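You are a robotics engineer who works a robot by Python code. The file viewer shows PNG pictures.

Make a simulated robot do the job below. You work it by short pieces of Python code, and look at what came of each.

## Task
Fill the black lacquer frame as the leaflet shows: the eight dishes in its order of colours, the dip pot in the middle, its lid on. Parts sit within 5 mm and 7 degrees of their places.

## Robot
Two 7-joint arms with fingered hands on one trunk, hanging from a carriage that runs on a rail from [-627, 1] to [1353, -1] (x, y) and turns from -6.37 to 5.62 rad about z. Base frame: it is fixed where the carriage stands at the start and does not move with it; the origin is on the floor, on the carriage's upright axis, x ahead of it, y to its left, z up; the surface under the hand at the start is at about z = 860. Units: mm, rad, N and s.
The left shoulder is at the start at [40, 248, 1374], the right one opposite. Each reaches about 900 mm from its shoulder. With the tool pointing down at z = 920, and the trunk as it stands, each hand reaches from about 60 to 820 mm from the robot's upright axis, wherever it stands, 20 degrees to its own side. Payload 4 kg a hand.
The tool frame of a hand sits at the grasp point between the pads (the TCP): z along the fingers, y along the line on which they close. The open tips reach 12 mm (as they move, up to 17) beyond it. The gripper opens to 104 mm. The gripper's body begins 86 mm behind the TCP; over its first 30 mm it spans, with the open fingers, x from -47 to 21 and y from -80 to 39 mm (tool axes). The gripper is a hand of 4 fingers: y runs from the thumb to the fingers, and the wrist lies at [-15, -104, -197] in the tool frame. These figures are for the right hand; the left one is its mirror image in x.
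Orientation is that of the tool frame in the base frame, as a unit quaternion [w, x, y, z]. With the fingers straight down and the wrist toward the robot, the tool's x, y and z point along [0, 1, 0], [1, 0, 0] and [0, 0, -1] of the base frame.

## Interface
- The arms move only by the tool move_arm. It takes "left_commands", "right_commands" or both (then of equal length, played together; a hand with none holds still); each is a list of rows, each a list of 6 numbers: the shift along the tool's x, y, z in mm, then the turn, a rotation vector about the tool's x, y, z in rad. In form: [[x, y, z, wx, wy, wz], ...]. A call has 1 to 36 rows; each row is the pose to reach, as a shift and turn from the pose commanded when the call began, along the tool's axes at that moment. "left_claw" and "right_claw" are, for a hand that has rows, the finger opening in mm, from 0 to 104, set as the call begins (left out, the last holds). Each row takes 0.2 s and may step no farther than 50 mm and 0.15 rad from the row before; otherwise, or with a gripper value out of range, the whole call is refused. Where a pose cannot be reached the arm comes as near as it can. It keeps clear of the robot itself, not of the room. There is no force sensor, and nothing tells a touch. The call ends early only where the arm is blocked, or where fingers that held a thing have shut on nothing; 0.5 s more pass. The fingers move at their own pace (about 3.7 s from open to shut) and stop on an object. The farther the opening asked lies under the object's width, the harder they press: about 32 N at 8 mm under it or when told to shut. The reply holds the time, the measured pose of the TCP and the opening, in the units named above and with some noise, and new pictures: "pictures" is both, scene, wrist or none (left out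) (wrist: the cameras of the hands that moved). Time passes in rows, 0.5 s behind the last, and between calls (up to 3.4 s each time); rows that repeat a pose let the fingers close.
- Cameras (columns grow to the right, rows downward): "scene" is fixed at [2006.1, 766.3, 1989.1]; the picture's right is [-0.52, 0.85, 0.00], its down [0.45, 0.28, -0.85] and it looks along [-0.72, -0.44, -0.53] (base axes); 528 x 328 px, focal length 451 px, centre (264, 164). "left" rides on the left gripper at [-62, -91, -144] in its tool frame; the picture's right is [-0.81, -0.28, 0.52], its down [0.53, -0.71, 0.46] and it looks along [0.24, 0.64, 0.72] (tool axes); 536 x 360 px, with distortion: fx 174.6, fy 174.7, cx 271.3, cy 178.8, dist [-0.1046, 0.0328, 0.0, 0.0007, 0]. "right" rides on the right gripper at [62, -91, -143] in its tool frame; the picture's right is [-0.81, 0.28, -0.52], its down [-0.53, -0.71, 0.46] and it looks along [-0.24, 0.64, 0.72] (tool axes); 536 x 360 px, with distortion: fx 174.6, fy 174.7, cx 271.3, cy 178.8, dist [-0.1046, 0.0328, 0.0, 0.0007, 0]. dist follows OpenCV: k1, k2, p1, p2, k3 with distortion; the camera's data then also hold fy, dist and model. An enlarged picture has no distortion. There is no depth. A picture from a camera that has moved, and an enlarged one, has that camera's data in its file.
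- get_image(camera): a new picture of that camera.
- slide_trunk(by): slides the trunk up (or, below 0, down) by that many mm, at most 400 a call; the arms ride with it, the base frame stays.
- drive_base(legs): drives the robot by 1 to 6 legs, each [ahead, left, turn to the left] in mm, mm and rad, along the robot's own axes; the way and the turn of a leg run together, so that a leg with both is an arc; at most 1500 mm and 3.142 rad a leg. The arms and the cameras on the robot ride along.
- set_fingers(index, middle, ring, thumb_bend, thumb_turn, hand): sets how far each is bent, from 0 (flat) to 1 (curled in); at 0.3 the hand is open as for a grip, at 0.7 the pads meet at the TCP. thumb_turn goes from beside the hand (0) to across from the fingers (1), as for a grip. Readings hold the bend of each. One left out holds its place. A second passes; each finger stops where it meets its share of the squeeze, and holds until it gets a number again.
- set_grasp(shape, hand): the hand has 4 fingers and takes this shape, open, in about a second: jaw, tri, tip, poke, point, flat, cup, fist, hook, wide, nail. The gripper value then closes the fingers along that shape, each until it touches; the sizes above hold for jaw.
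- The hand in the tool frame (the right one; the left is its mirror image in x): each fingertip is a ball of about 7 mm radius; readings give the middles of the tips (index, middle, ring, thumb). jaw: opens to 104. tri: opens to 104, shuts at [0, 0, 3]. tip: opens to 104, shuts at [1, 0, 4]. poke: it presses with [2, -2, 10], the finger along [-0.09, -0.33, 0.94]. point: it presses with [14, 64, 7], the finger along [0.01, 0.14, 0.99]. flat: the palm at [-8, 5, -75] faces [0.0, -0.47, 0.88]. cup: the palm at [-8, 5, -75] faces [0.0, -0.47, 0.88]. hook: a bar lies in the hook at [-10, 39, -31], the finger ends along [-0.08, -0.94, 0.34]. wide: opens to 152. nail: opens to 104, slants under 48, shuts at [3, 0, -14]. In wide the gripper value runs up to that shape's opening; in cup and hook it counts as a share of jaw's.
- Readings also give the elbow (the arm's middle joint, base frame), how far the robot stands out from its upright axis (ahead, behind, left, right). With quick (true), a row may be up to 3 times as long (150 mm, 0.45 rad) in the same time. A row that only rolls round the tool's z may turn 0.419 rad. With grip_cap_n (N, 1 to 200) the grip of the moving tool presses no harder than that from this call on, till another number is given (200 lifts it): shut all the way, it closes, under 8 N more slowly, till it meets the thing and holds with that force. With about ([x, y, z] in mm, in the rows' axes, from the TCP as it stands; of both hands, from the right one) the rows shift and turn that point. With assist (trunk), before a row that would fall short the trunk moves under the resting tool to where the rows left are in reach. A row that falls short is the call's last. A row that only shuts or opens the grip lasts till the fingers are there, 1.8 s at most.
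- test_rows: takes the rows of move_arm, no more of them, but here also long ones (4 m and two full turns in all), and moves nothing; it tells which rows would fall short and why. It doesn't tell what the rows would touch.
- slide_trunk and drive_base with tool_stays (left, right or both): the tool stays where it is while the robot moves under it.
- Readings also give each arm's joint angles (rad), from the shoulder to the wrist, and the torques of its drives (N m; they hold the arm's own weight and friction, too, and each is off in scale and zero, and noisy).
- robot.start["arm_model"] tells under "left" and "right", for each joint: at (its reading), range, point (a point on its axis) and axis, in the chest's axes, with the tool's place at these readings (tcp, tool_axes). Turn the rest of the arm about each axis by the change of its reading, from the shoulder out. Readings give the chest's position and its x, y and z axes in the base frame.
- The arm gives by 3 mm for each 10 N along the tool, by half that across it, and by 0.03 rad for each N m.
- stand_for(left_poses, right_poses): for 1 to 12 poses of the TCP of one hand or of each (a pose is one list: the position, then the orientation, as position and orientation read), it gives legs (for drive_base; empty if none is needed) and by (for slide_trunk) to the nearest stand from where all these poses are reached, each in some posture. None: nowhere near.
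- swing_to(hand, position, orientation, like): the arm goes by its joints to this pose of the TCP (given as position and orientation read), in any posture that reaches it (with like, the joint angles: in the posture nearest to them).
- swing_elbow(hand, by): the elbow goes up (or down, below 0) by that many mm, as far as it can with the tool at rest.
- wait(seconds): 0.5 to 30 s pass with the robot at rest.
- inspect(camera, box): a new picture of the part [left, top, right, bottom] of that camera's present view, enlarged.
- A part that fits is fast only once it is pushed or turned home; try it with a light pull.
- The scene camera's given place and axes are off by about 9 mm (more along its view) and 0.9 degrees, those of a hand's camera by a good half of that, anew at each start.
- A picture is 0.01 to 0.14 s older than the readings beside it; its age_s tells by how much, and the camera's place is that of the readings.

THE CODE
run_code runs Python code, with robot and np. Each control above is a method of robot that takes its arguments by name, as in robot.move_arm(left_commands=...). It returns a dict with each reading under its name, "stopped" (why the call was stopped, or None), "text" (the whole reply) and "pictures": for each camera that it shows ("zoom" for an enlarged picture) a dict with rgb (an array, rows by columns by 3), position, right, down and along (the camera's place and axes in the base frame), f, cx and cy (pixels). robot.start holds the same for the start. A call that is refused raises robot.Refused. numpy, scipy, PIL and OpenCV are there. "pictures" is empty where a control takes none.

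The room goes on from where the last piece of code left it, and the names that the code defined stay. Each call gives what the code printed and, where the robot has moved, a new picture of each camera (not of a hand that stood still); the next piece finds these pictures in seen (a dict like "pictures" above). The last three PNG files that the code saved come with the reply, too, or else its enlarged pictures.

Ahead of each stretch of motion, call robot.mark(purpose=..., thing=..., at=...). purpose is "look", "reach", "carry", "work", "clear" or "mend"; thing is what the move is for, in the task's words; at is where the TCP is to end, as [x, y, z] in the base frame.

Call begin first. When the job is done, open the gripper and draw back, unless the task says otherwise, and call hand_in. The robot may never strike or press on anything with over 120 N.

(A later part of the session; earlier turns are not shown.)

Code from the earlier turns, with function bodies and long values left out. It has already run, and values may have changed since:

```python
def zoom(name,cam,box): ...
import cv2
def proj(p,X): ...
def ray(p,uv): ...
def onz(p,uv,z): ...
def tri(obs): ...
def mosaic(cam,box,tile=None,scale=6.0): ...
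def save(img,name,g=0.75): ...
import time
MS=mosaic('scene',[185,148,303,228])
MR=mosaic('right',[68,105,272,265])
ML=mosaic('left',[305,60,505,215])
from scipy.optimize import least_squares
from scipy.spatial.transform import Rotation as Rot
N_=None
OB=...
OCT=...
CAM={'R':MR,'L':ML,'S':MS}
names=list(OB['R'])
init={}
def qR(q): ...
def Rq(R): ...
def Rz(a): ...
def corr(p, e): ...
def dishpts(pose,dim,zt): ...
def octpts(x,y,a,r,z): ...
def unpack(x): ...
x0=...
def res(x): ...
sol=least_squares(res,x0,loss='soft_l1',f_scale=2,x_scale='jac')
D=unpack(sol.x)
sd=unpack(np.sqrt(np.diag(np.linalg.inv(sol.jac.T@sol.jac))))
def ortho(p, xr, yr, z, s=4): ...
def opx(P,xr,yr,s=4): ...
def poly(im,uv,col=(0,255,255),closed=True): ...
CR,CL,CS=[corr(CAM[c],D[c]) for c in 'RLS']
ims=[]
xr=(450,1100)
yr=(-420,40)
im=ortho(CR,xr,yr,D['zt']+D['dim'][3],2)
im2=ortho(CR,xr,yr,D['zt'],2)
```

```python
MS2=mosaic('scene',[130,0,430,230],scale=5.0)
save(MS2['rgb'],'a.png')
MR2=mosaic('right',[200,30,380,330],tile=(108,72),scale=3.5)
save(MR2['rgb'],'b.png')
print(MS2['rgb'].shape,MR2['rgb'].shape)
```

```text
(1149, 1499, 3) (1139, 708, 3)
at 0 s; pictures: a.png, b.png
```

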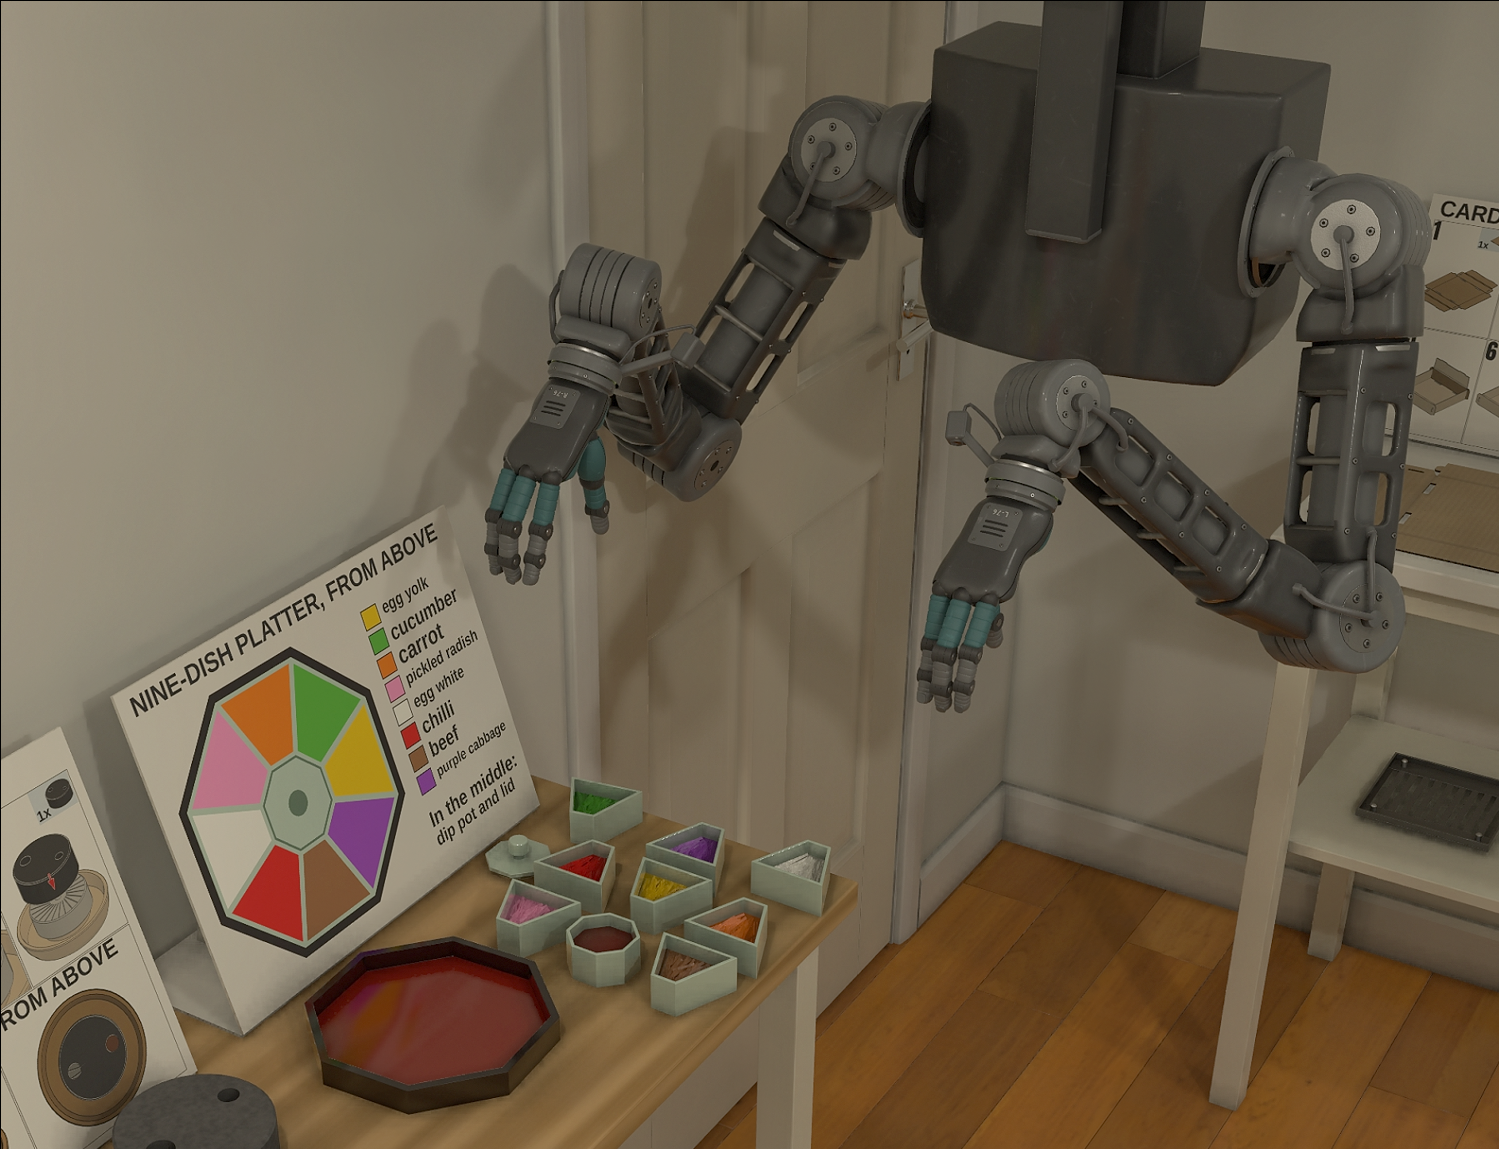

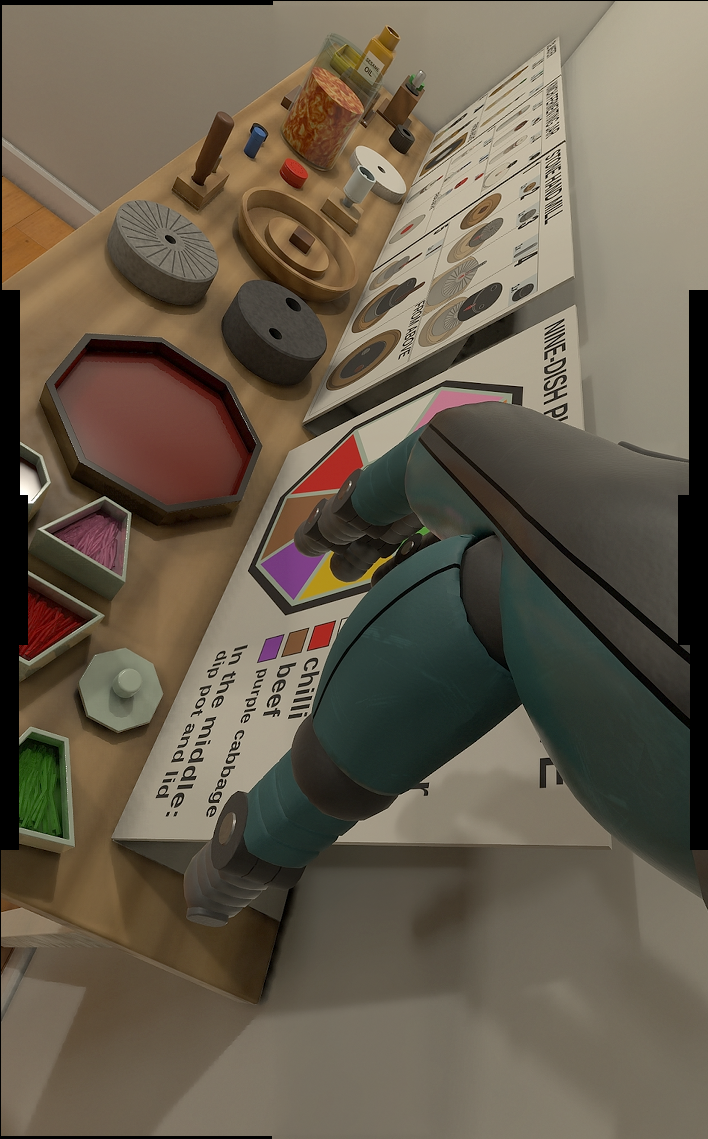

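```python
S2=corr(MS2,D['S']);R2=corr(MR2,D['R'])
print('leaf bot right',tri([(S2,(539,805)),(R2,(112,839))]))
print('leaf top right',tri([(S2,(442,505)),(R2,(611,846))]))
print('leaf bot left',tri([(S2,(245,1033)),(R2,(288,452))]))
print('leaf top left',tri([(S2,(112,694)),(R2,(577,305))]))
print('mill top right',tri([(S2,(61,727)),(R2,(573,275))]))
print('mill bot right',tri([(S2,(197,1067)),(R2,(303,424))]))
print('table back corner',onz(R2,[(262,1002),(293,885)],850))
print('floor corner',onz(S2,[(1005,840),(900,942)],0))
print('table corner',onz(S2,[(857,880)],850))
print('stone',tri([(S2,(229,1095)),(R2,(293,304))]), onz(R2,[(172,239)],880))
AM=robot.start['arm_model']
def fk(hand,q,chest=(np.array([0,0,1373.5]),np.eye(3))):
    m=AM[hand];R=np.eye(3);t=np.zeros(3);pts=[];axs=[]
    for i in range(7):
        a=np.array(m['axis'][i]);a=a/np.linalg.norm(a);p=np.array(m['point'][i])
        pts.append(R@p+t);axs.append(R@a)
        Ri=Rot.from_rotvec(a*(q[i]-m['at'][i])).as_matrix()
        t=t+R@(p-Ri@p);R=R@Ri
    P=R@np.array(m['tcp'])+t;T=R@np.array(m['tool_axes']).T
    c,C=chest
    return c+C@P,C@T,np.array(pts)@C.T+c,np.array(axs)@C.T
RD=np.array([[0,1,0],[1,0,0],[0,0,-1.]])
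def Ryaw(deg): return Rz(np.radians(deg))@RD
def ik(hand,P,R,q0,chest,it=30):
    q=np.array(q0,float);lo,hi=np.array(AM[hand]['range']).T
    for _ in range(it):
        p,T,pts,axs=fk(hand,q,chest)
        e=np.r_[(P-p)/300,Rot.from_matrix(R@T.T).as_rotvec()]
        J=np.vstack([np.cross(axs,p-pts).T/300,axs.T])
        Ji=J.T@np.linalg.inv(J@J.T+1e-4*np.eye(6))
        u=(q-(lo+hi)/2)/((hi-lo)/2)
        dq=Ji@e+(np.eye(7)-Ji@J)@(-0.1*u**7)
        q=np.clip(q+dq*min(1,0.3/np.abs(dq).max()),lo,hi)
        if np.linalg.norm(e)<1e-3 and _>2:break
    return q,np.linalg.norm(e),pts
st=robot.start
def rel(P0,R0,P,R): return [*(R0.T@(np.array(P)-P0)),*Rot.from_matrix(R0.T@R).as_rotvec()]
P0=np.array(st['right_position']);R0=qR(st['right_orientation'])
def rowsfor(lst,X=0,dz=0):
    return [[*(R0.T@(np.array(p,float)-[X,0,dz]-P0)),0,0,-np.radians(y)] for p,y in lst]
for X in (330,400):
  for dz in (0,60):
    r=robot.test_rows(right_commands=rowsfor([((512,-30,950),0),((512,-30,878),0),((918,-182,930),4),((918,-182,884),4),((704,-197,878),0),((903,-226,930),139),((903,-226,884),139),((536,-127,878),0),((811,-146,930),139),((811,-146,884),139),((623,-33,878),0),((861,-247,930),-86),((861,-247,884),-86),((705,-39,878),0),((853,-125,884),-86),((525,-246,930),10),((525,-246,878),10)],X,dz))
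    print(X,dz,r['text'])
```

```text
leaf bot right (array([ 520.951, -312.356,  852.97 ]), [array([-0.1, -0. ]), array([-0.1,  0. ])])
leaf top right (array([ 521.315, -406.297, 1142.123]), [array([-0.2, -0.3]), array([-0.9, -0.1])])
leaf bot left (array([ 943.089, -312.645,  854.818]), [array([0.4, 0.3]), array([ 0.4, -0. ])])
leaf top left (array([ 943.025, -407.335, 1144.134]), [array([0.1, 0.2]), array([ 0.3, -0.1])])
mill top right (array([ 999.557, -405.723, 1143.175]), [array([-0.1, -0.2]), array([-0.2,  0.1])])
mill bot right (array([ 998.391, -314.904,  855.76 ]), [array([0.4, 0.3]), array([ 0.4, -0. ])])
table back corner [[ 472.389 -451.374  850.   ]
 [ 546.395 -452.427  850.   ]]
floor corner [[-913.993 -415.843    0.   ]
 [-565.268 -430.794    0.   ]]
table corner [[473.973   5.282 850.   ]]
stone (array([1067.445, -223.017,  920.41 ]), [array([-11.3,  -7.1]), array([-8.9, -0. ])]) [[1100.032  -80.673  880.   ]]
330 0 right hand would fall short: row 1, 2, 7, 16 (row 1: joint 4 at its end (1 is at the shoulder); short by 273.0 mm and 0.0 rad; another posture of the arm reaches the last pose; with assist the robot looks for a place from which the rows are in reach)
right fingertips at the last pose, as now bent (base frame): [[251.0, -230.0, 874.0], [255.0, -247.0, 873.0], [258.0, -264.0, 877.0], [137.0, -256.0, 875.0]]
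330 60 right hand would fall short: row 6, 7, 8 (row 6: the arm is stretched; short by 11.0 mm and 0.122 rad; another posture of the arm reaches the last pose; with assist the robot looks for a place from which the rows are in reach)
right fingertips at the last pose, as now bent (base frame): [[251.0, -230.0, 814.0], [255.0, -247.0, 813.0], [258.0, -264.0, 817.0], [137.0, -257.0, 815.0]]
400 0 right hand would fall short: row 1, 2, 3, 16 (row 1: joint 4 at its end (1 is at the shoulder); short by 356.0 mm and 0.0 rad; another posture of the arm reaches the last pose; with assist the robot looks for a place from which the rows are in reach)
right fingertips at the last pose, as now bent (base frame): [[181.0, -230.0, 874.0], [185.0, -247.0, 873.0], [188.0, -263.0, 877.0], [67.0, -256.0, 875.0]]
400 60 right hand would fall short: row 1, 2 (row 1: joint 4 at its end (1 is at the shoulder); short by 358.0 mm and 0.0 rad; another posture of the arm reaches the last pose; with assist the robot looks for a place from which the rows are in reach)
right fingertips at the last pose, as now bent (base frame): [[181.0, -230.0, 814.0], [185.0, -247.0, 813.0], [188.0, -264.0, 817.0], [67.0, -257.0, 815.0]]
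at 0 s; pictures: scene
```

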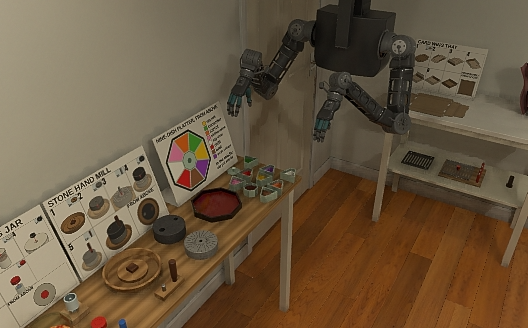

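```python
print(r.keys())
d=ray(S2,[(550,400),(590,400),(905,345)]);print('door frame',S2['position']+d*((-450-S2['position'][1])/d[:,1])[:,None])
d=ray(S2,[(1218,385),(930,330)]);print('trunk',S2['position']+d*((90-S2['position'][0])/d[:,0])[:,None])
FC=D['frame'][:2]
def slotp(a,z,r=61): return (FC[0]+r*np.cos(np.radians(a)),FC[1]+r*np.sin(np.radians(a)),z)
plan=[('white',0,4,4),('red',0,49,49),('green',-170,-131,-131),('pink',-180,-41,-41),('orange',0,-86,-86),('brown',0,94,-86),('yellow',-180,184,-176),('purple',-180,139,-41)]
lst=[];lab=[]
for n,y0,a,y1 in plan:
    lst+=[((*D[n][:2],878),y0),((*D[n][:2],935),y0),(slotp(a,935),y1),(slotp(a,884),y1)]
    lab+=[n+s for s in ('_pick','_up','_over','_set')]
PL=np.array(st['left_position']);RL=qR(st['left_orientation'])
def testL(lst,X,h,dz):
    H=Rz(np.radians(h))
    rows=[[*(RL.T@(H.T@(np.array(p,float)-[X,0,dz])-PL)),0,0,-np.radians(y-h)] for p,y in lst]
    return robot.test_rows(left_commands=rows)['text'].split('\n')[0]
for X,h,dz in ((300,-45,100),(350,-45,100),(300,-30,50),(350,-30,100),(300,-60,100),(350,-60,130)):
    print(X,h,dz)
    for k in range(0,32,8):
        print('   ',lab[k],lab[k+4],testL(lst[k:k+8],X,h,dz)[:170])
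```

```text
dict_keys(['stopped', 'text', 'right hand would fall short', 'right fingertips at the last pose, as now bent (base frame)', 'pictures'])
door frame [[ 283.616 -450.    1153.668]
 [ 213.168 -450.    1130.046]
 [-513.217 -450.     961.212]]
trunk [[  90.     157.172 1225.969]
 [  90.    -133.695 1224.356]]
300 -45 100
    white_pick red_pick every row is in reach
    green_pick pink_pick every row is in reach
    orange_pick brown_pick every row is in reach
    yellow_pick purple_pick every row is in reach
350 -45 100
    white_pick red_pick every row is in reach
    green_pick pink_pick every row is in reach
    orange_pick brown_pick every row is in reach
    yellow_pick purple_pick every row is in reach
300 -30 50
    white_pick red_pick every row is in reach
    green_pick pink_pick every row is in reach
    orange_pick brown_pick every row is in reach
    yellow_pick purple_pick left hand would fall short: row 4 (row 4: the arm is stretched; short by 5.0 mm and 0.0 rad; another posture of the arm reaches the last pose; with assist the robot looks
350 -30 100
    white_pick red_pick every row is in reach
    green_pick pink_pick every row is in reach
    orange_pick brown_pick every row is in reach
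    yellow_pick purple_pick every row is in reach
300 -60 100
    white_pick red_pick every row is in reach
    green_pick pink_pick every row is in reach
    orange_pick brown_pick every row is in reach
    yellow_pick purple_pick every row is in reach
350 -60 130
    white_pick red_pick every row is in reach
    green_pick pink_pick every row is in reach
    orange_pick brown_pick every row is in reach
    yellow_pick purple_pick every row is in reach
at 0 s; pictures: scene
```

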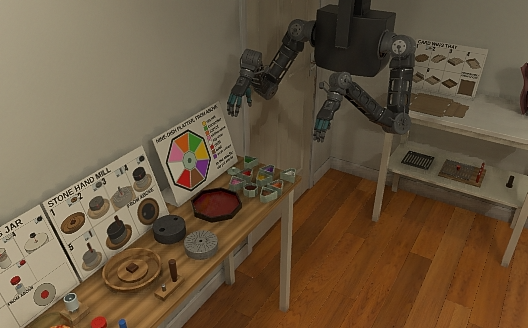

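```python
LAST=robot.start
def pose(hand): return np.array(LAST[hand+'_position'],float),qR(LAST[hand+'_orientation'])
def yawof(R): return np.degrees(np.arctan2(R[1,1],R[0,1]))
def show(r,hand='left'):
    global LAST
    LAST=r
    P,R=pose(hand)
    print('t',r['clock'],'stop',r['stopped'],hand,P,'yaw %.2f'%yawof(R),'z',R[:,2],'gap',r[hand+'_finger_gap'])
    print('  q',r[hand+'_joint angles'],'elbow',r[hand+'_elbow'],'out',r['stands out'],'chest',r['chest position'])
    print('  tips',r[hand+'_fingertips'])
    return r
robot.mark(purpose='reach',thing='the dishes (take a stand at the table)',at=[512,-31,960])
r=show(robot.slide_trunk(by=100,tool_stays='both'),'right');print(r['text'])
```

```text
t 2.0 stop None right [ 510.6 -273.6 1136.9] yaw 0.00 z [-0.001  0.001 -1.   ] gap 103.5
  q [0.105, 0.38, -0.079, 2.087, 0.281, -1.496, 0.25] elbow [101.7, -366.4, 1175.8] out [587.0, 94.0, 401.0, 435.0] chest [-0.1, 0.6, 1472.3]
  tips [[5.8, 57.8, 2.8], [-11.6, 58.7, 3.5], [-27.7, 59.6, -0.1], [-0.2, -58.9, 2.4]]
clock: 2.0
left_position: [451.7, 85.4, 1096.2]
left_orientation: [0.0, 0.707, 0.707, -0.001]
left_finger_gap: 103.7
left_shape: jaw
left_bend: [0.3, 0.3, 0.3, 0.3, 0.97]
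left_fingertips: [[-5.6, 57.6, 3.7], [11.0, 58.8, 4.4], [28.6, 59.3, 0.5], [0.2, -58.9, 2.0]]
left_joint angles: [0.141, 0.302, -0.637, 2.119, -0.077, -1.543, 0.695]
left_joint torques: [8.17, -0.38, 3.61, 6.5, -0.32, 0.42, 0.08]
left_elbow: [107.3, 327.5, 1164.0]
right_position: [510.6, -273.6, 1136.9]
right_orientation: [-0.001, 0.707, 0.707, 0.0]
right_finger_gap: 103.5
right_shape: jaw
right_bend: [0.3, 0.3, 0.3, 0.3, 0.97]
right_fingertips: [[5.8, 57.8, 2.8], [-11.6, 58.7, 3.5], [-27.7, 59.6, -0.1], [-0.2, -58.9, 2.4]]
right_joint angles: [0.105, 0.38, -0.079, 2.087, 0.281, -1.496, 0.25]
right_joint torques: [10.5, 4.61, 3.76, 7.47, 0.04, 0.58, 0.08]
right_elbow: [101.7, -366.4, 1175.8]
trunk travel left (down, up): [-676.0, 87.0]
robot x, y, heading: [-1.1, -1.8, 0.0]
stands out: [587.0, 94.0, 401.0, 435.0]
chest position: [-0.1, 0.6, 1472.3]
chest axes: [[1.0, 0.0, 0.0], [0.0, 1.0, 0.0], [0.0, 0.0, 1.0]]
at 2 s; pictures: scene
```

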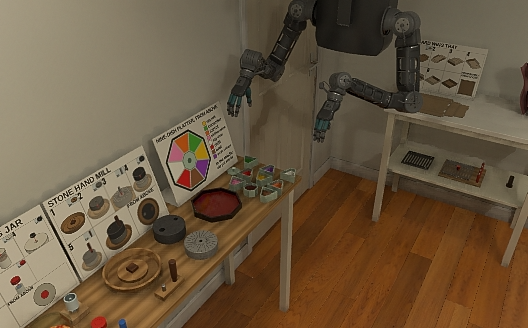

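```python
def smooth(n):
    t=np.arange(1,n+1)/n
    return t*t*(3-2*t)
def bez(C,s):
    C=np.array(C,float);out=[]
    for u in s:
        B=C
        while len(B)>1: B=(1-u)*B[:-1]+u*B[1:]
        out.append(B[0])
    return np.array(out)
def rows_from(hand,path):
    P,R=pose(hand)
    return [[float(v) for v in rel(P,R,p[:3],Ryaw(p[3]))] for p in path]
Pr,_=pose('right');Pl,_=pose('left')
pr=bez([[*Pr,0],[400,-190,1090,0],[175,-220,950,0]],smooth(15))
pl=bez([[*Pl,0],[177,92,1040,45]],smooth(15))
rr,rl=rows_from('right',pr),rows_from('left',pl)
t=robot.test_rows(right_commands=rr,left_commands=rl)['text'];print(t)
if 'fall short' not in t:
    r=robot.move_arm(right_commands=rr,left_commands=rl);show(r,'right');show(r)
```

```text
every row is in reach
left fingertips at the last pose, as now bent (base frame): [[222.0, 130.0, 1037.0], [211.0, 143.0, 1036.0], [199.0, 156.0, 1040.0], [135.0, 52.0, 1037.0]]
right fingertips at the last pose, as now bent (base frame): [[234.0, -214.0, 948.0], [235.0, -231.0, 947.0], [235.0, -248.0, 951.0], [117.0, -220.0, 949.0]]
t 5.4 stop None right [ 174.8 -220.8  950.2] yaw 0.00 z [-0.001  0.001 -1.   ] gap 103.5
  q [-1.114, 0.295, -0.152, 2.32, -0.368, -0.597, 0.571] elbow [-223.8, -336.9, 1308.1] out [273.0, 302.0, 380.0, 403.0] chest [0.2, 0.6, 1473.8]
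  tips [[5.8, 57.8, 2.8], [-11.6, 58.7, 3.5], [-27.7, 59.6, -0.1], [-0.2, -58.9, 2.4]]
t 5.4 stop None left [ 177.4   92.1 1038.9] yaw 44.97 z [ 0.001 -0.003 -1.   ] gap 103.7
  q [-0.627, 0.234, -0.944, 2.325, -1.037, -1.742, 1.506] elbow [-134.8, 302.1, 1205.0] out [273.0, 302.0, 380.0, 403.0] chest [0.2, 0.6, 1473.8]
  tips [[-5.6, 57.6, 3.7], [11.0, 58.8, 4.4], [28.6, 59.3, 0.5], [0.2, -58.9, 2.0]]
at 5 s; pictures: scene, right, left
```

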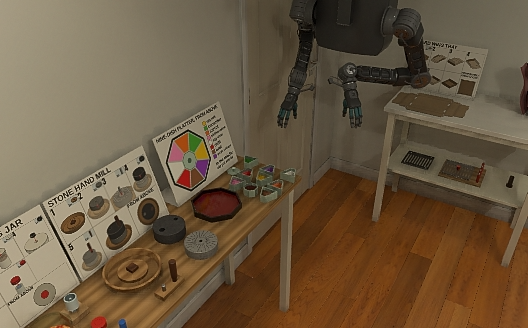

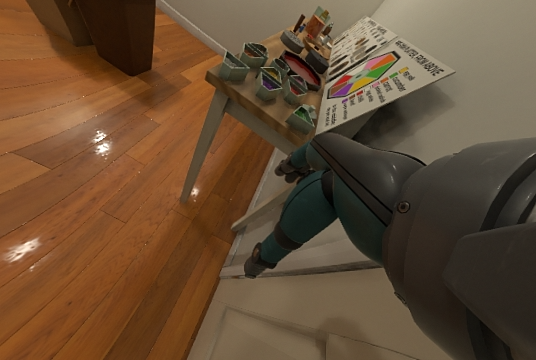

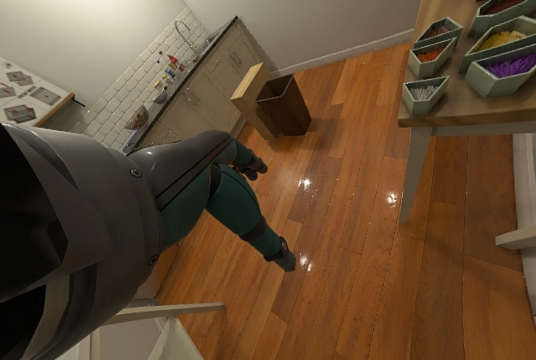

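```python
def boxfor(p,pts,m=6):
    pts=np.array(pts);pts=pts[(pts-p['position'])@p['along']>20]
    uv=proj(p,pts);h,w=p['rgb'].shape[:2]
    return [int(max(2,uv[:,0].min()-m)),int(max(2,uv[:,1].min()-m)),int(min(w-2,uv[:,0].max()+m)),int(min(h-2,uv[:,1].max()+m))]
ALL=np.vstack([dishpts(D[n],D['dim'],850) for n in names]+[octpts(*D['frame'][:4],873),octpts(*D['frame'][:4],850),octpts(*D['lid'][:4],860)])
V={'R0':('R',MR),'L0':('L',ML),'S0':('S',MS)}
V['L1']=('L',mosaic('left',[392,10,534,125],scale=4))
V['R1']=('R',mosaic('right',boxfor(seen['right'],ALL)))
r=show(robot.drive_base(legs=[[365,0,-0.785]]));print(r['robot x, y, heading'],r['right_position'],r['right_elbow'])
print(r['text'][:300])
```

```text
t 8.0 stop None left [ 517.6  -60.  1038.4] yaw -0.08 z [-0.    -0.003 -1.   ] gap 103.7
  q [-0.627, 0.234, -0.944, 2.325, -1.037, -1.742, 1.504] elbow [444.1, 308.0, 1203.4] out [273.0, 302.0, 380.0, 402.0] chest [326.5, -0.7, 1473.7]
  tips [[-5.6, 57.6, 3.7], [11.0, 58.8, 4.4], [28.6, 59.3, 0.5], [0.2, -58.9, 2.0]]
[327.0, -0.3, -0.788] [294.8, -279.3, 950.7] [-73.5, -82.0, 1304.5]
clock: 8.0
left_position: [517.6, -60.0, 1038.4]
left_orientation: [0.001, 0.708, 0.707, -0.001]
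left_finger_gap: 103.7
left_shape: jaw
left_bend: [0.3, 0.3, 0.3, 0.3, 0.97]
left_fingertips: [[-5.6, 57.6, 3.7], [11.0, 58.8, 4.4], [28.6, 59.3, 0.5], [0.2, -58.9, 2.0]]
left_joint angles: [-0.627, 0.23
at 8 s; pictures: scene, right, left, 120_zoom.png, 121_zoom.png, 122_zoom.png
```

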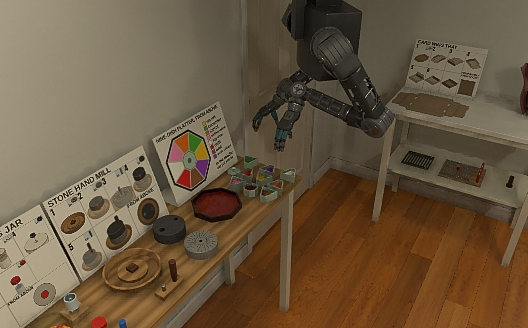

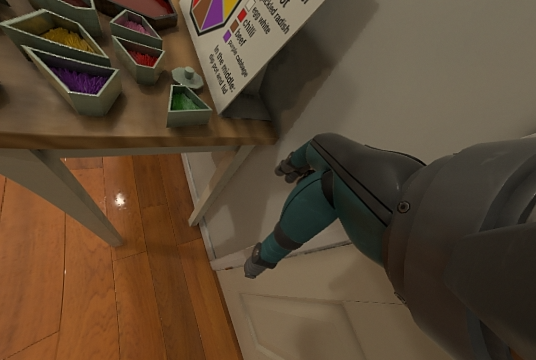

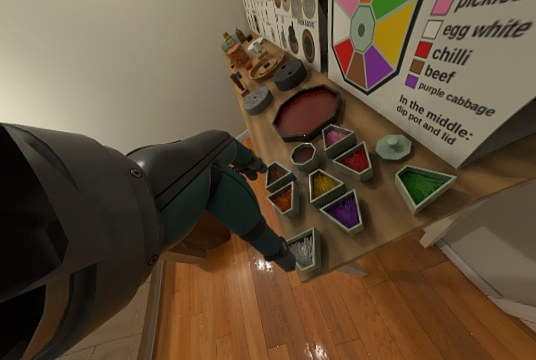

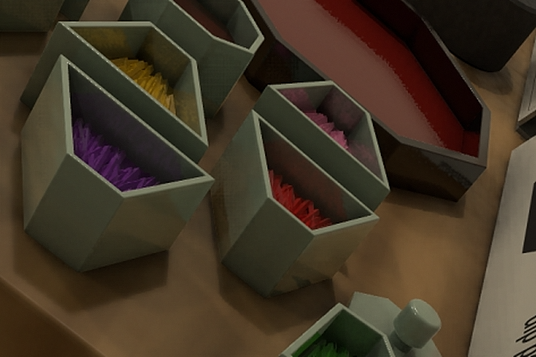

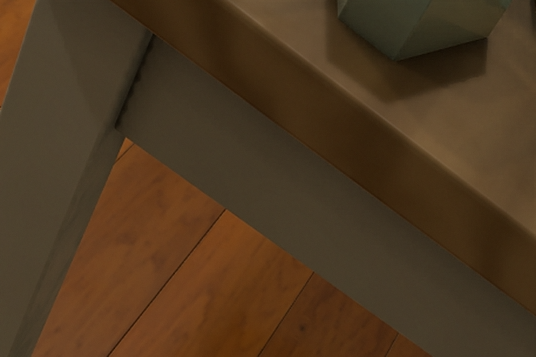

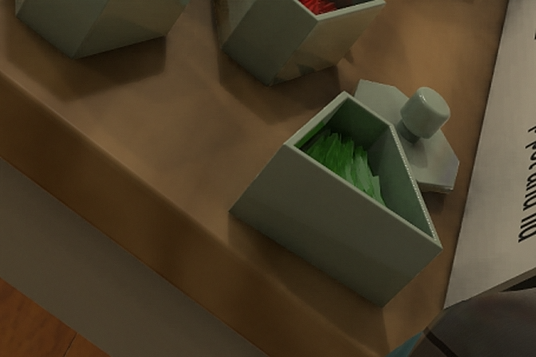

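```python
robot.mark(purpose='reach',thing='egg white dish',at=[512,-31,880])
r=show(robot.set_grasp(shape='tip',hand='left'));print(r['left_bend'])
pl=robot.get_image(camera='left')['pictures']['left']
V['L2']=('L',mosaic('left',[215,80,462,282]))
V['R2']=('R',mosaic('right',[15,2,220,130],scale=4))
m=mosaic('scene',[240,95,324,147])
save(V['L2'][1]['rgb'],'a.png');save(V['R2'][1]['rgb'],'b.png');save(cv2.resize(m['rgb'],None,fx=2,fy=2,interpolation=cv2.INTER_CUBIC),'c.png')
```

```text
t 8.9 stop None left [ 517.9  -59.9 1038.4] yaw -0.08 z [-0.    -0.003 -1.   ] gap 103.6
  q [-0.627, 0.234, -0.944, 2.325, -1.037, -1.742, 1.504] elbow [442.3, 305.7, 1202.9] out [273.0, 302.0, 380.0, 402.0] chest [326.9, -0.7, 1473.7]
  tips [[-0.8, 57.6, 4.0], [9.6, -3.2, -42.4], [24.8, -6.7, -50.4], [0.2, -58.9, 2.0]]
[0.3, 0.9, 0.92, 0.3, 0.97]
at 9 s; pictures: scene, a.png, b.png, c.png
```

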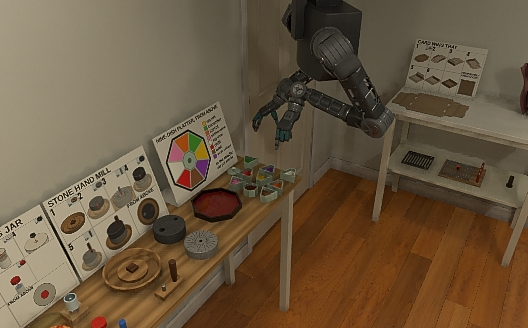

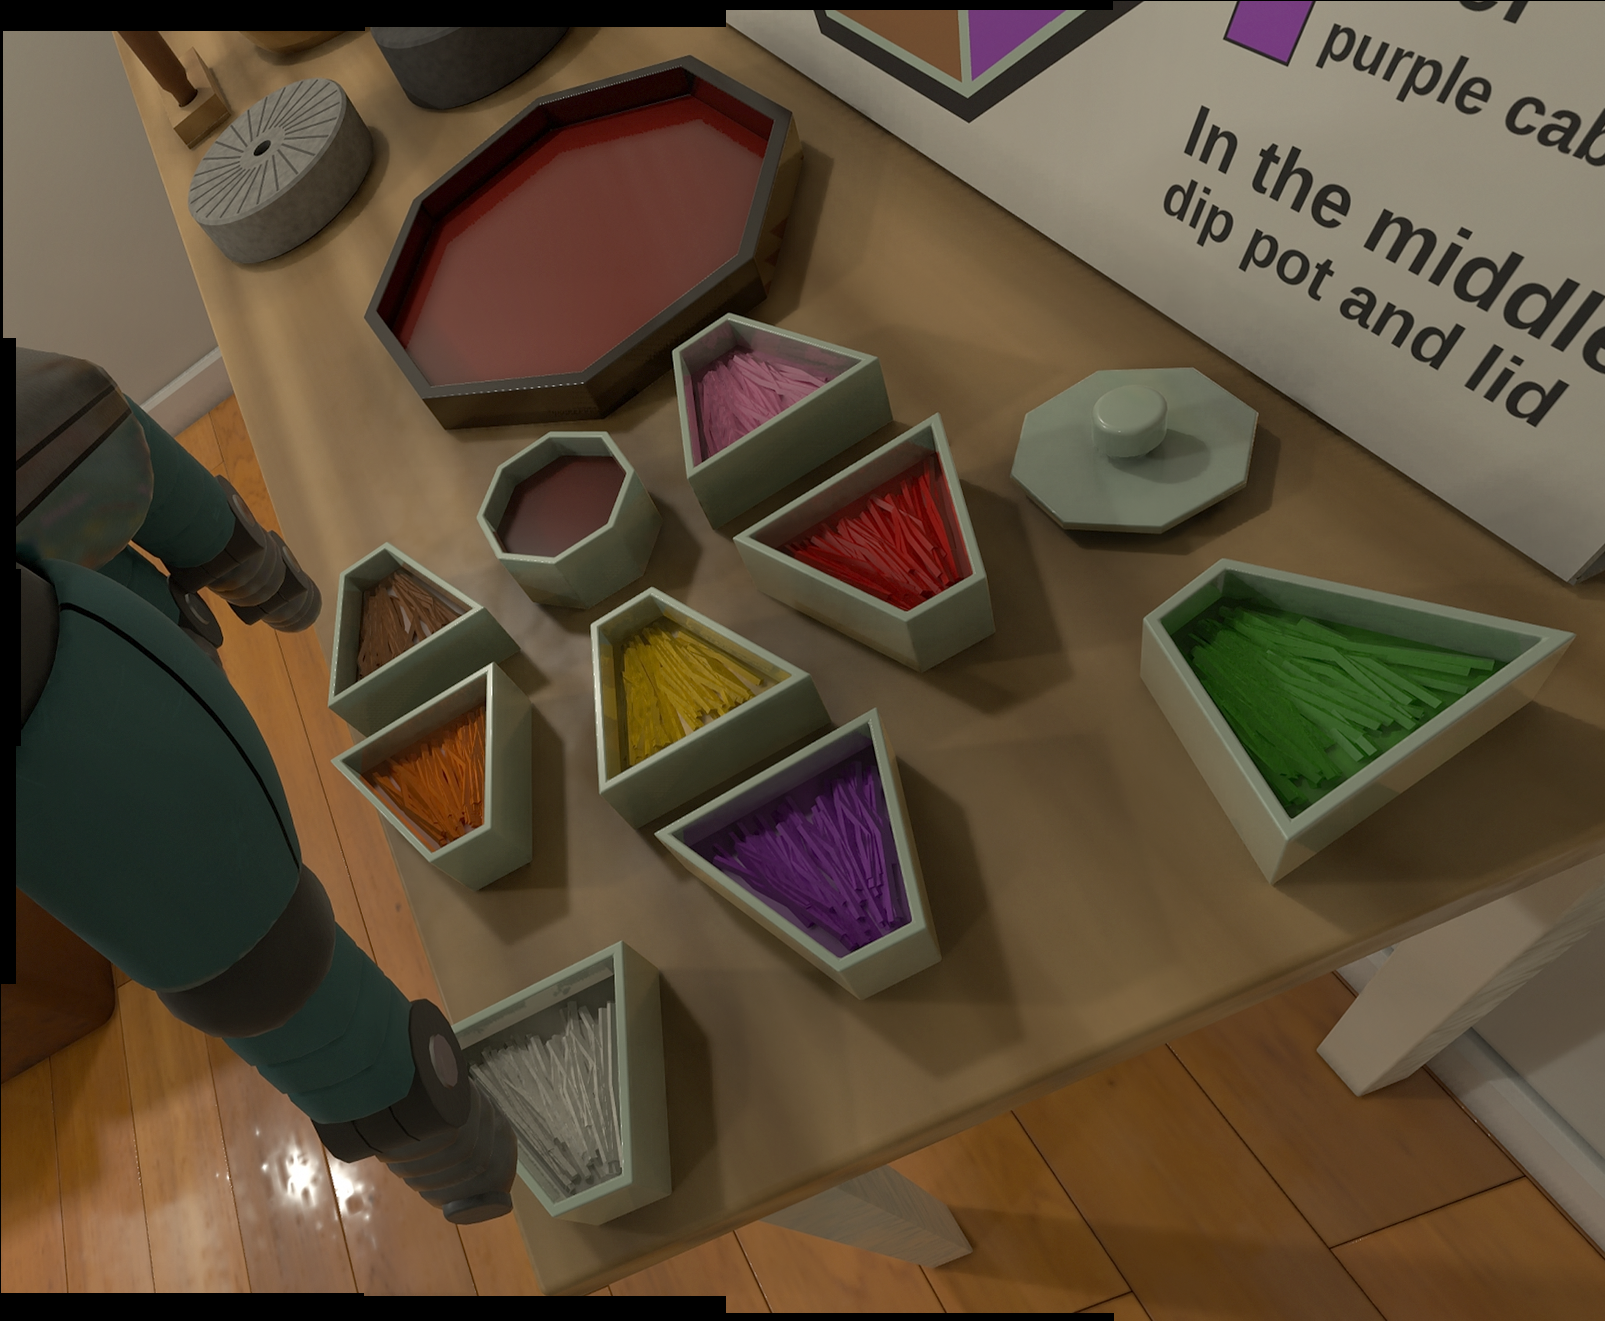

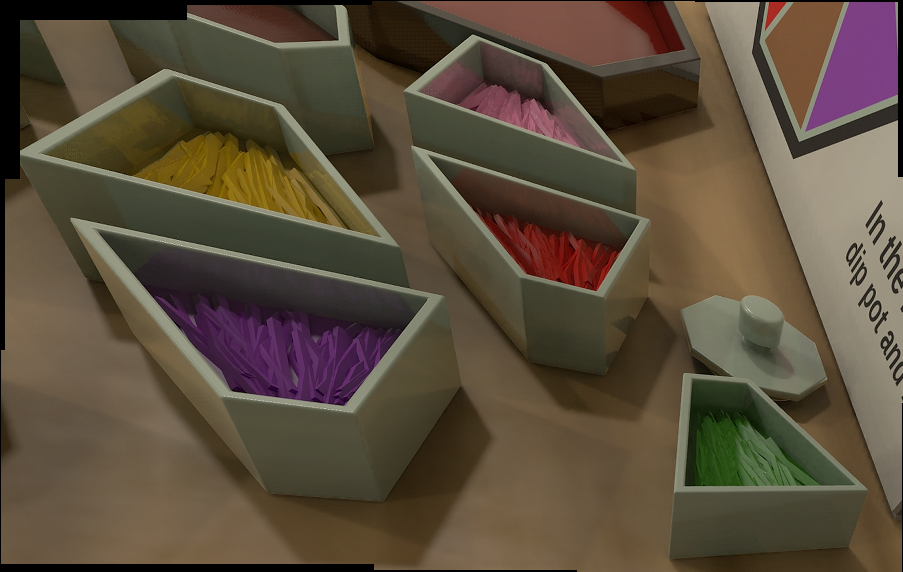

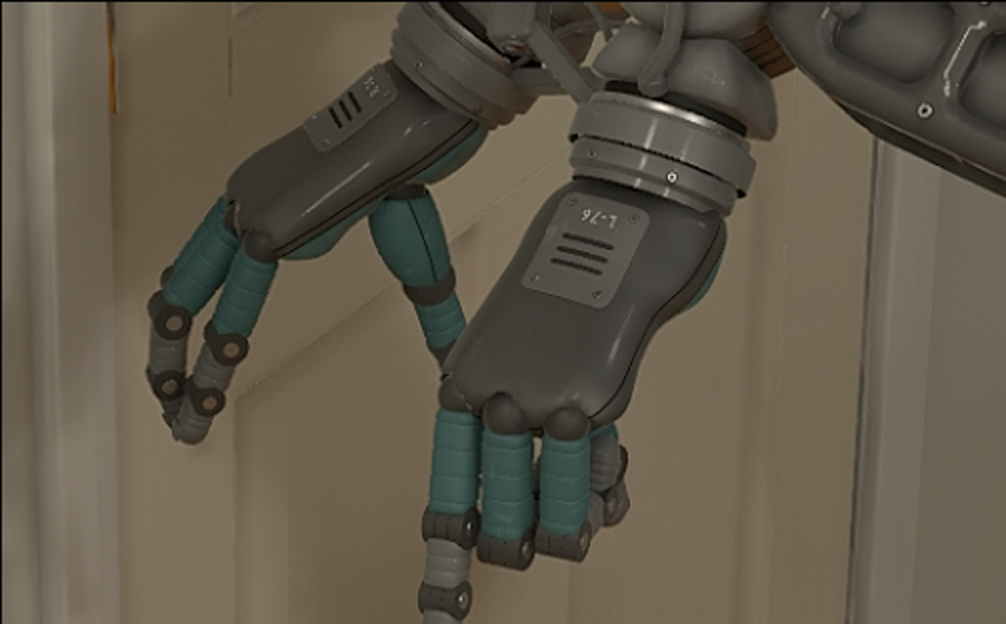

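```python
from scipy.ndimage import map_coordinates, gaussian_filter
T8=np.tan(np.pi/8);C8=np.cos(np.pi/8)
G={'R':D['R'].copy(),'L':D['L'].copy(),'S':D['S'].copy(),'zt':np.array([D['zt']]),
   'ddim':np.array([29.1,58.2,33.4,2.8]),  # narrow apothem, length, height, wall
   'fdim':np.array([97.3,90.7,23.5,5.]),   # outer, inner apothem, height, floor
   'pdim':np.array([29.1,33.6,2.8]),'ldim':np.array([29.,9.,4.])}
for n in names: G[n]=D[n].copy()
G['frame']=np.r_[D['frame'][:2],D['frame'][2]+np.pi/8];G['pot']=np.r_[D['pot'][:2],0];G['lid']=np.r_[D['lid'][:2],-0.01]
def octa(a): 
    t=np.pi/8+np.arange(8)*np.pi/4;return np.c_[np.cos(t),np.sin(t)]*a/C8
def shape(n,g):
    # outer, inner polygons (ccw), top, bottom heights
    n=n.split('@')[0]
    if n=='frame': f=g['fdim'];return octa(f[0]),octa(f[1]),f[2],0
    if n=='pot': f=g['pdim'];return octa(f[0]),octa(f[0]-f[2]),f[1],0
    if n=='lid': f=g['ldim'];return octa(f[0]),None,f[1],f[2]
    a,L,H,w=g['ddim']
    def tr(w):
        h0=(a+w)*T8-w/C8;h1=(a+L-w)*T8-w/C8
        return np.array([[L/2-w,-h1],[L/2-w,h1],[-L/2+w,h0],[-L/2+w,-h0]])
    return tr(0),tr(w),H,0
def place(n,g):
    v=g[n]
    if len(v)==3:
        return np.array([v[0],v[1],g['zt'][0]+(g['fdim'][3] if '@f' in n else 0)]),Rz(v[2])
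    return np.array([v[0],v[1],v[3]]),Rz(v[2])@Rot.from_rotvec([v[4],v[5],0]).as_matrix()
def edges(n,g):
    o,i,H,B=shape(n,g);t,R=place(n,g);E=[];K=[]
    def ring(p,z,k):
        P=np.c_[p,np.full(len(p),z)]
        for j in range(len(p)): E.append([P[j],P[(j+1)%len(p)]]);K.append(k)
    ring(o,H,'to')
    if i is not None:
        ring(i,H,'ti');ring(o,B,'bo')
        for p in o: E.append([[*p,B],[*p,H]]);K.append('v')
    if n.startswith('frame'): ring(i,g['fdim'][3],'fl')
    return np.array(E)@R.T+t,K
def hidden(P,cam,objs,g,shrink=0.6):
    hid=np.zeros(len(P),bool)
    for n in objs:
        o,i,H,B=shape(n,g);t,R=place(n,g)
        polys=[o] if not n.startswith('frame') else [np.array([o[j],o[(j+1)%8],i[(j+1)%8],i[j]]) for j in range(8)]
        A=(P-t)@R;d=(cam-t)@R-A
        for pg in polys:
            e=np.roll(pg,-1,0)-pg;nn=np.c_[e[:,1],-e[:,0]];nn/=np.linalg.norm(nn,axis=1,keepdims=True)
            Nn=np.vstack([np.c_[nn,np.zeros(len(pg))],[0,0,1],[0,0,-1]]);c=np.r_[(nn*pg).sum(1),H,-B]-shrink
            num=c-A@Nn.T;den=d@Nn.T;den[np.abs(den)<1e-9]=1e-9
            tt=num/den
            t1=np.where(den>0,tt,1).min(1);t0=np.maximum(0,np.where(den<0,tt,0).max(1))
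            hid|=t1>t0
    return hid
def camof(v,g):
    c,p=V[v][:2];return corr(p,g[c]+g.get('e'+v,0))
VO={};MASK={};IMC={}
def measure(v,g,rng=4,only=None,step=3.,thr=2.0):
    p=camof(v,g);objs=VO[v]
    if v not in IMC: IMC[v]=gaussian_filter(255*(V[v][1]['rgb'].astype(np.float32)/255)**.7,(.8,.8,0))
    im=IMC[v];h,w=im.shape[:2];out=[]
    for n in (only or objs):
        if n not in objs: continue
        E,K=edges(n,g)
        for j,(e,k) in enumerate(zip(E,K)):
            Ln=np.linalg.norm(e[1]-e[0]);m=max(3,int(Ln/step));s=np.linspace(2.5/Ln,1-2.5/Ln,m)
            P=e[0]+s[:,None]*(e[1]-e[0])
            if ((e-p['position'])@p['along']).min()<20: continue
            ok=~hidden(P,p['position'],objs,g)&~hidden(P,p['position'],[o for o in objs if o!=n and not(o.startswith('frame') and k!='bo' and k!='v')],g,-0.3 if '@f' in n or 'frame' in n else -1.5)
            uv=proj(p,P);ok&=(uv[:,0]>12)&(uv[:,0]<w-12)&(uv[:,1]>12)&(uv[:,1]<h-12)
            if ok.sum()<3: continue
            uv=uv[ok];s=s[ok]
            ok=im[uv[:,1].astype(int),uv[:,0].astype(int)].sum(1)>5
            if v in MASK: ok&=MASK[v][uv[:,1].astype(int),uv[:,0].astype(int)]==0
            if ok.sum()<3: continue
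            uv=uv[ok];s=s[ok]
            a,b=proj(p,e);tg=(b-a)/np.linalg.norm(b-a);nr=np.array([-tg[1],tg[0]])
            rg=rng
            if k in('to','ti') and K.count('ti'):
                nn=K.count('to');o2=proj(p,E[j+nn if k=='to' else j-nn].mean(0))[0]
                wd=abs((o2-a)@nr)
                if wd<2.5 and k=='ti': continue
                if rng<=4: rg=min(rng,max(1.5,wd*.55))
            ds=np.arange(-rg-.5,rg+.51,.25)
            Q=uv[:,None,None,:]+ds[None,:,None,None]*nr+np.arange(-2,3)[None,None,:,None]*tg
            pr=np.stack([map_coordinates(im[...,c],[Q[...,1],Q[...,0]],order=1).mean(2) for c in range(3)],-1)
            gr=np.linalg.norm(pr[:,4:]-pr[:,:-4],axis=2)/np.sqrt(3);dd=ds[2:-2]
            i_=gr.argmax(1);gm=gr.max(1);ok=(gm>thr)&(i_>0)&(i_<len(dd)-1)
            if ok.sum()<3: continue
            out.append((n,j,k,s[ok],uv[ok]+dd[i_[ok]][:,None]*nr,nr))
    return out
PRI={'R':(np.zeros(6),np.array([3,3,3,.005,.005,.005])),'L':(np.zeros(6),np.array([3,3,3,.005,.005,.005])),'S':(np.zeros(6),np.array([6,6,9,.009,.009,.009]))}
EXTRA=[]
def fit(views,keys,g,rngs=(4,3,2),only=None,pri={},verbose=True,extra=()):
    g={k:np.array(v,float) for k,v in g.items()}
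    for k in keys:
        if k[0]=='e' and k[1:] in V and k not in g: g[k]=np.zeros(6)
    g0={k:g[k].copy() for k in keys}
    idx=np.cumsum([0]+[len(g[k]) for k in keys])
    def put(x):
        for k,a,b in zip(keys,idx[:-1],idx[1:]): g[k]=x[a:b]
    for rng in rngs:
        M={v:measure(v,g,rng,only) for v in views};pack={}
        for v in views:
            by={}
            for n,j,k,s,uv,nr in M[v]:
                wt={'to':1,'ti':1,'bo':.5,'v':.7,'fl':.4}[k]*min(1,np.sqrt(4/len(s)))
                by.setdefault(n,[]).append(np.c_[np.full(len(s),j),s,uv,np.tile(nr,(len(s),1)),np.full(len(s),wt)])
            pack[v]={n:np.vstack(a) for n,a in by.items()}
        def f(x,raw=False):
            put(x);r=[];EE={};rw={}
            for v in views:
                p=camof(v,g)
                for n,A in pack[v].items():
                    if n not in EE: EE[n]=edges(n,g)[0]
                    e=EE[n][A[:,0].astype(int)];P=e[:,0]+A[:,1:2]*(e[:,1]-e[:,0])
                    d=((proj(p,P)-A[:,2:4])*A[:,4:6]).sum(1);rw.setdefault(v,[]).append(d)
                    r.append(np.sign(d)*np.sqrt(2*(np.sqrt(1+(d/.8)**2)-1))*A[:,6])
            if raw: return {v:(len(np.concatenate(d)),round(float(np.median(np.abs(np.concatenate(d)))),2)) for v,d in rw.items()}
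            for k in keys:
                if k in pri: r.append((g[k]-pri[k][0])/pri[k][1])
                elif k in PRI: r.append((g[k]-PRI[k][0])/PRI[k][1])
                elif k[0]=='e' and k[1:] in V: r.append(g[k]/np.array([.3,.3,.3,.001,.001,.001]))
                else: r.append((g[k]-g0[k])/20)
            for ex in extra: r.append(ex(g))
            return np.concatenate(r)
        so=least_squares(f,np.concatenate([g[k] for k in keys]),x_scale='jac',max_nfev=12);put(so.x)
    sd=np.sqrt(np.diag(np.linalg.inv(so.jac.T@so.jac)))
    if verbose:
        print(f(so.x,True))
        for k,a,b in zip(keys,idx[:-1],idx[1:]): print(k,np.array2string(g[k],precision=4),'+-',np.array2string(sd[a:b],precision=4))
    return g
def overlay(v,g,only=None,gam=.7):
    p=camof(v,g);im=(255*(V[v][1]['rgb']/255.)**gam).astype(np.uint8)
    for n in (only or VO[v]):
        for e in edges(n,g)[0]:
            P=np.linspace(e[0],e[1],max(3,int(np.linalg.norm(e[1]-e[0])/2.5)))
            P=P[~hidden(P,p['position'],VO[v],g)&((P-p['position'])@p['along']>20)]
            if len(P):
                for u in proj(p,P):
                    if np.abs(u).max()<5000: cv2.circle(im,tuple(np.round(u*16).astype(int).tolist()),14,(0,255,255),-1,cv2.LINE_AA,4)
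    return im
OBJ=names+['frame','pot','lid']
for v in V: VO[v]=list(OBJ)
mk=np.zeros(V['L2'][1]['rgb'].shape[:2],np.uint8);cv2.fillPoly(mk,[np.array([(0,300),(330,900),(450,1000),(525,1120),(520,1240),(0,1240)])],1);MASK['L2']=mk
t=time.time()
g=dict(G)
for v in ('L1','R1','L2','R2'):
    g=fit([v],['e'+v],g,rngs=(10,6,4,3),pri={'e'+v:(np.zeros(6),np.array([2,2,2,.003,.003,.003]))})
print(time.time()-t)
save(overlay('L2',g),'a.png',1);save(overlay('R2',g),'b.png',1);save(overlay('L1',g),'c.png',1)
```

```text
{'L1': (552, 0.55)}
eL1 [ 3.875   1.8361 -1.857   0.0016 -0.002  -0.0028] +- [0.4762 0.3763 0.4914 0.0007 0.001  0.0009]
{'R1': (1943, 0.27)}
eR1 [-4.3612  2.6903  1.1956 -0.0008  0.0015  0.0029] +- [0.1931 0.16   0.1962 0.0003 0.0003 0.0003]
{'L2': (2274, 0.53)}
eL2 [1.4365 0.5792 1.0105 0.0018 0.0002 0.0002] +- [0.1505 0.1257 0.0799 0.0003 0.0004 0.0003]
{'R2': (842, 0.6)}
eR2 [-6.2848 -2.3462  7.9619  0.0082 -0.009   0.0035] +- [0.262  0.1178 0.2164 0.0003 0.0006 0.0005]
9.295896291732788
at 9 s; pictures: a.png, b.png, c.png
```

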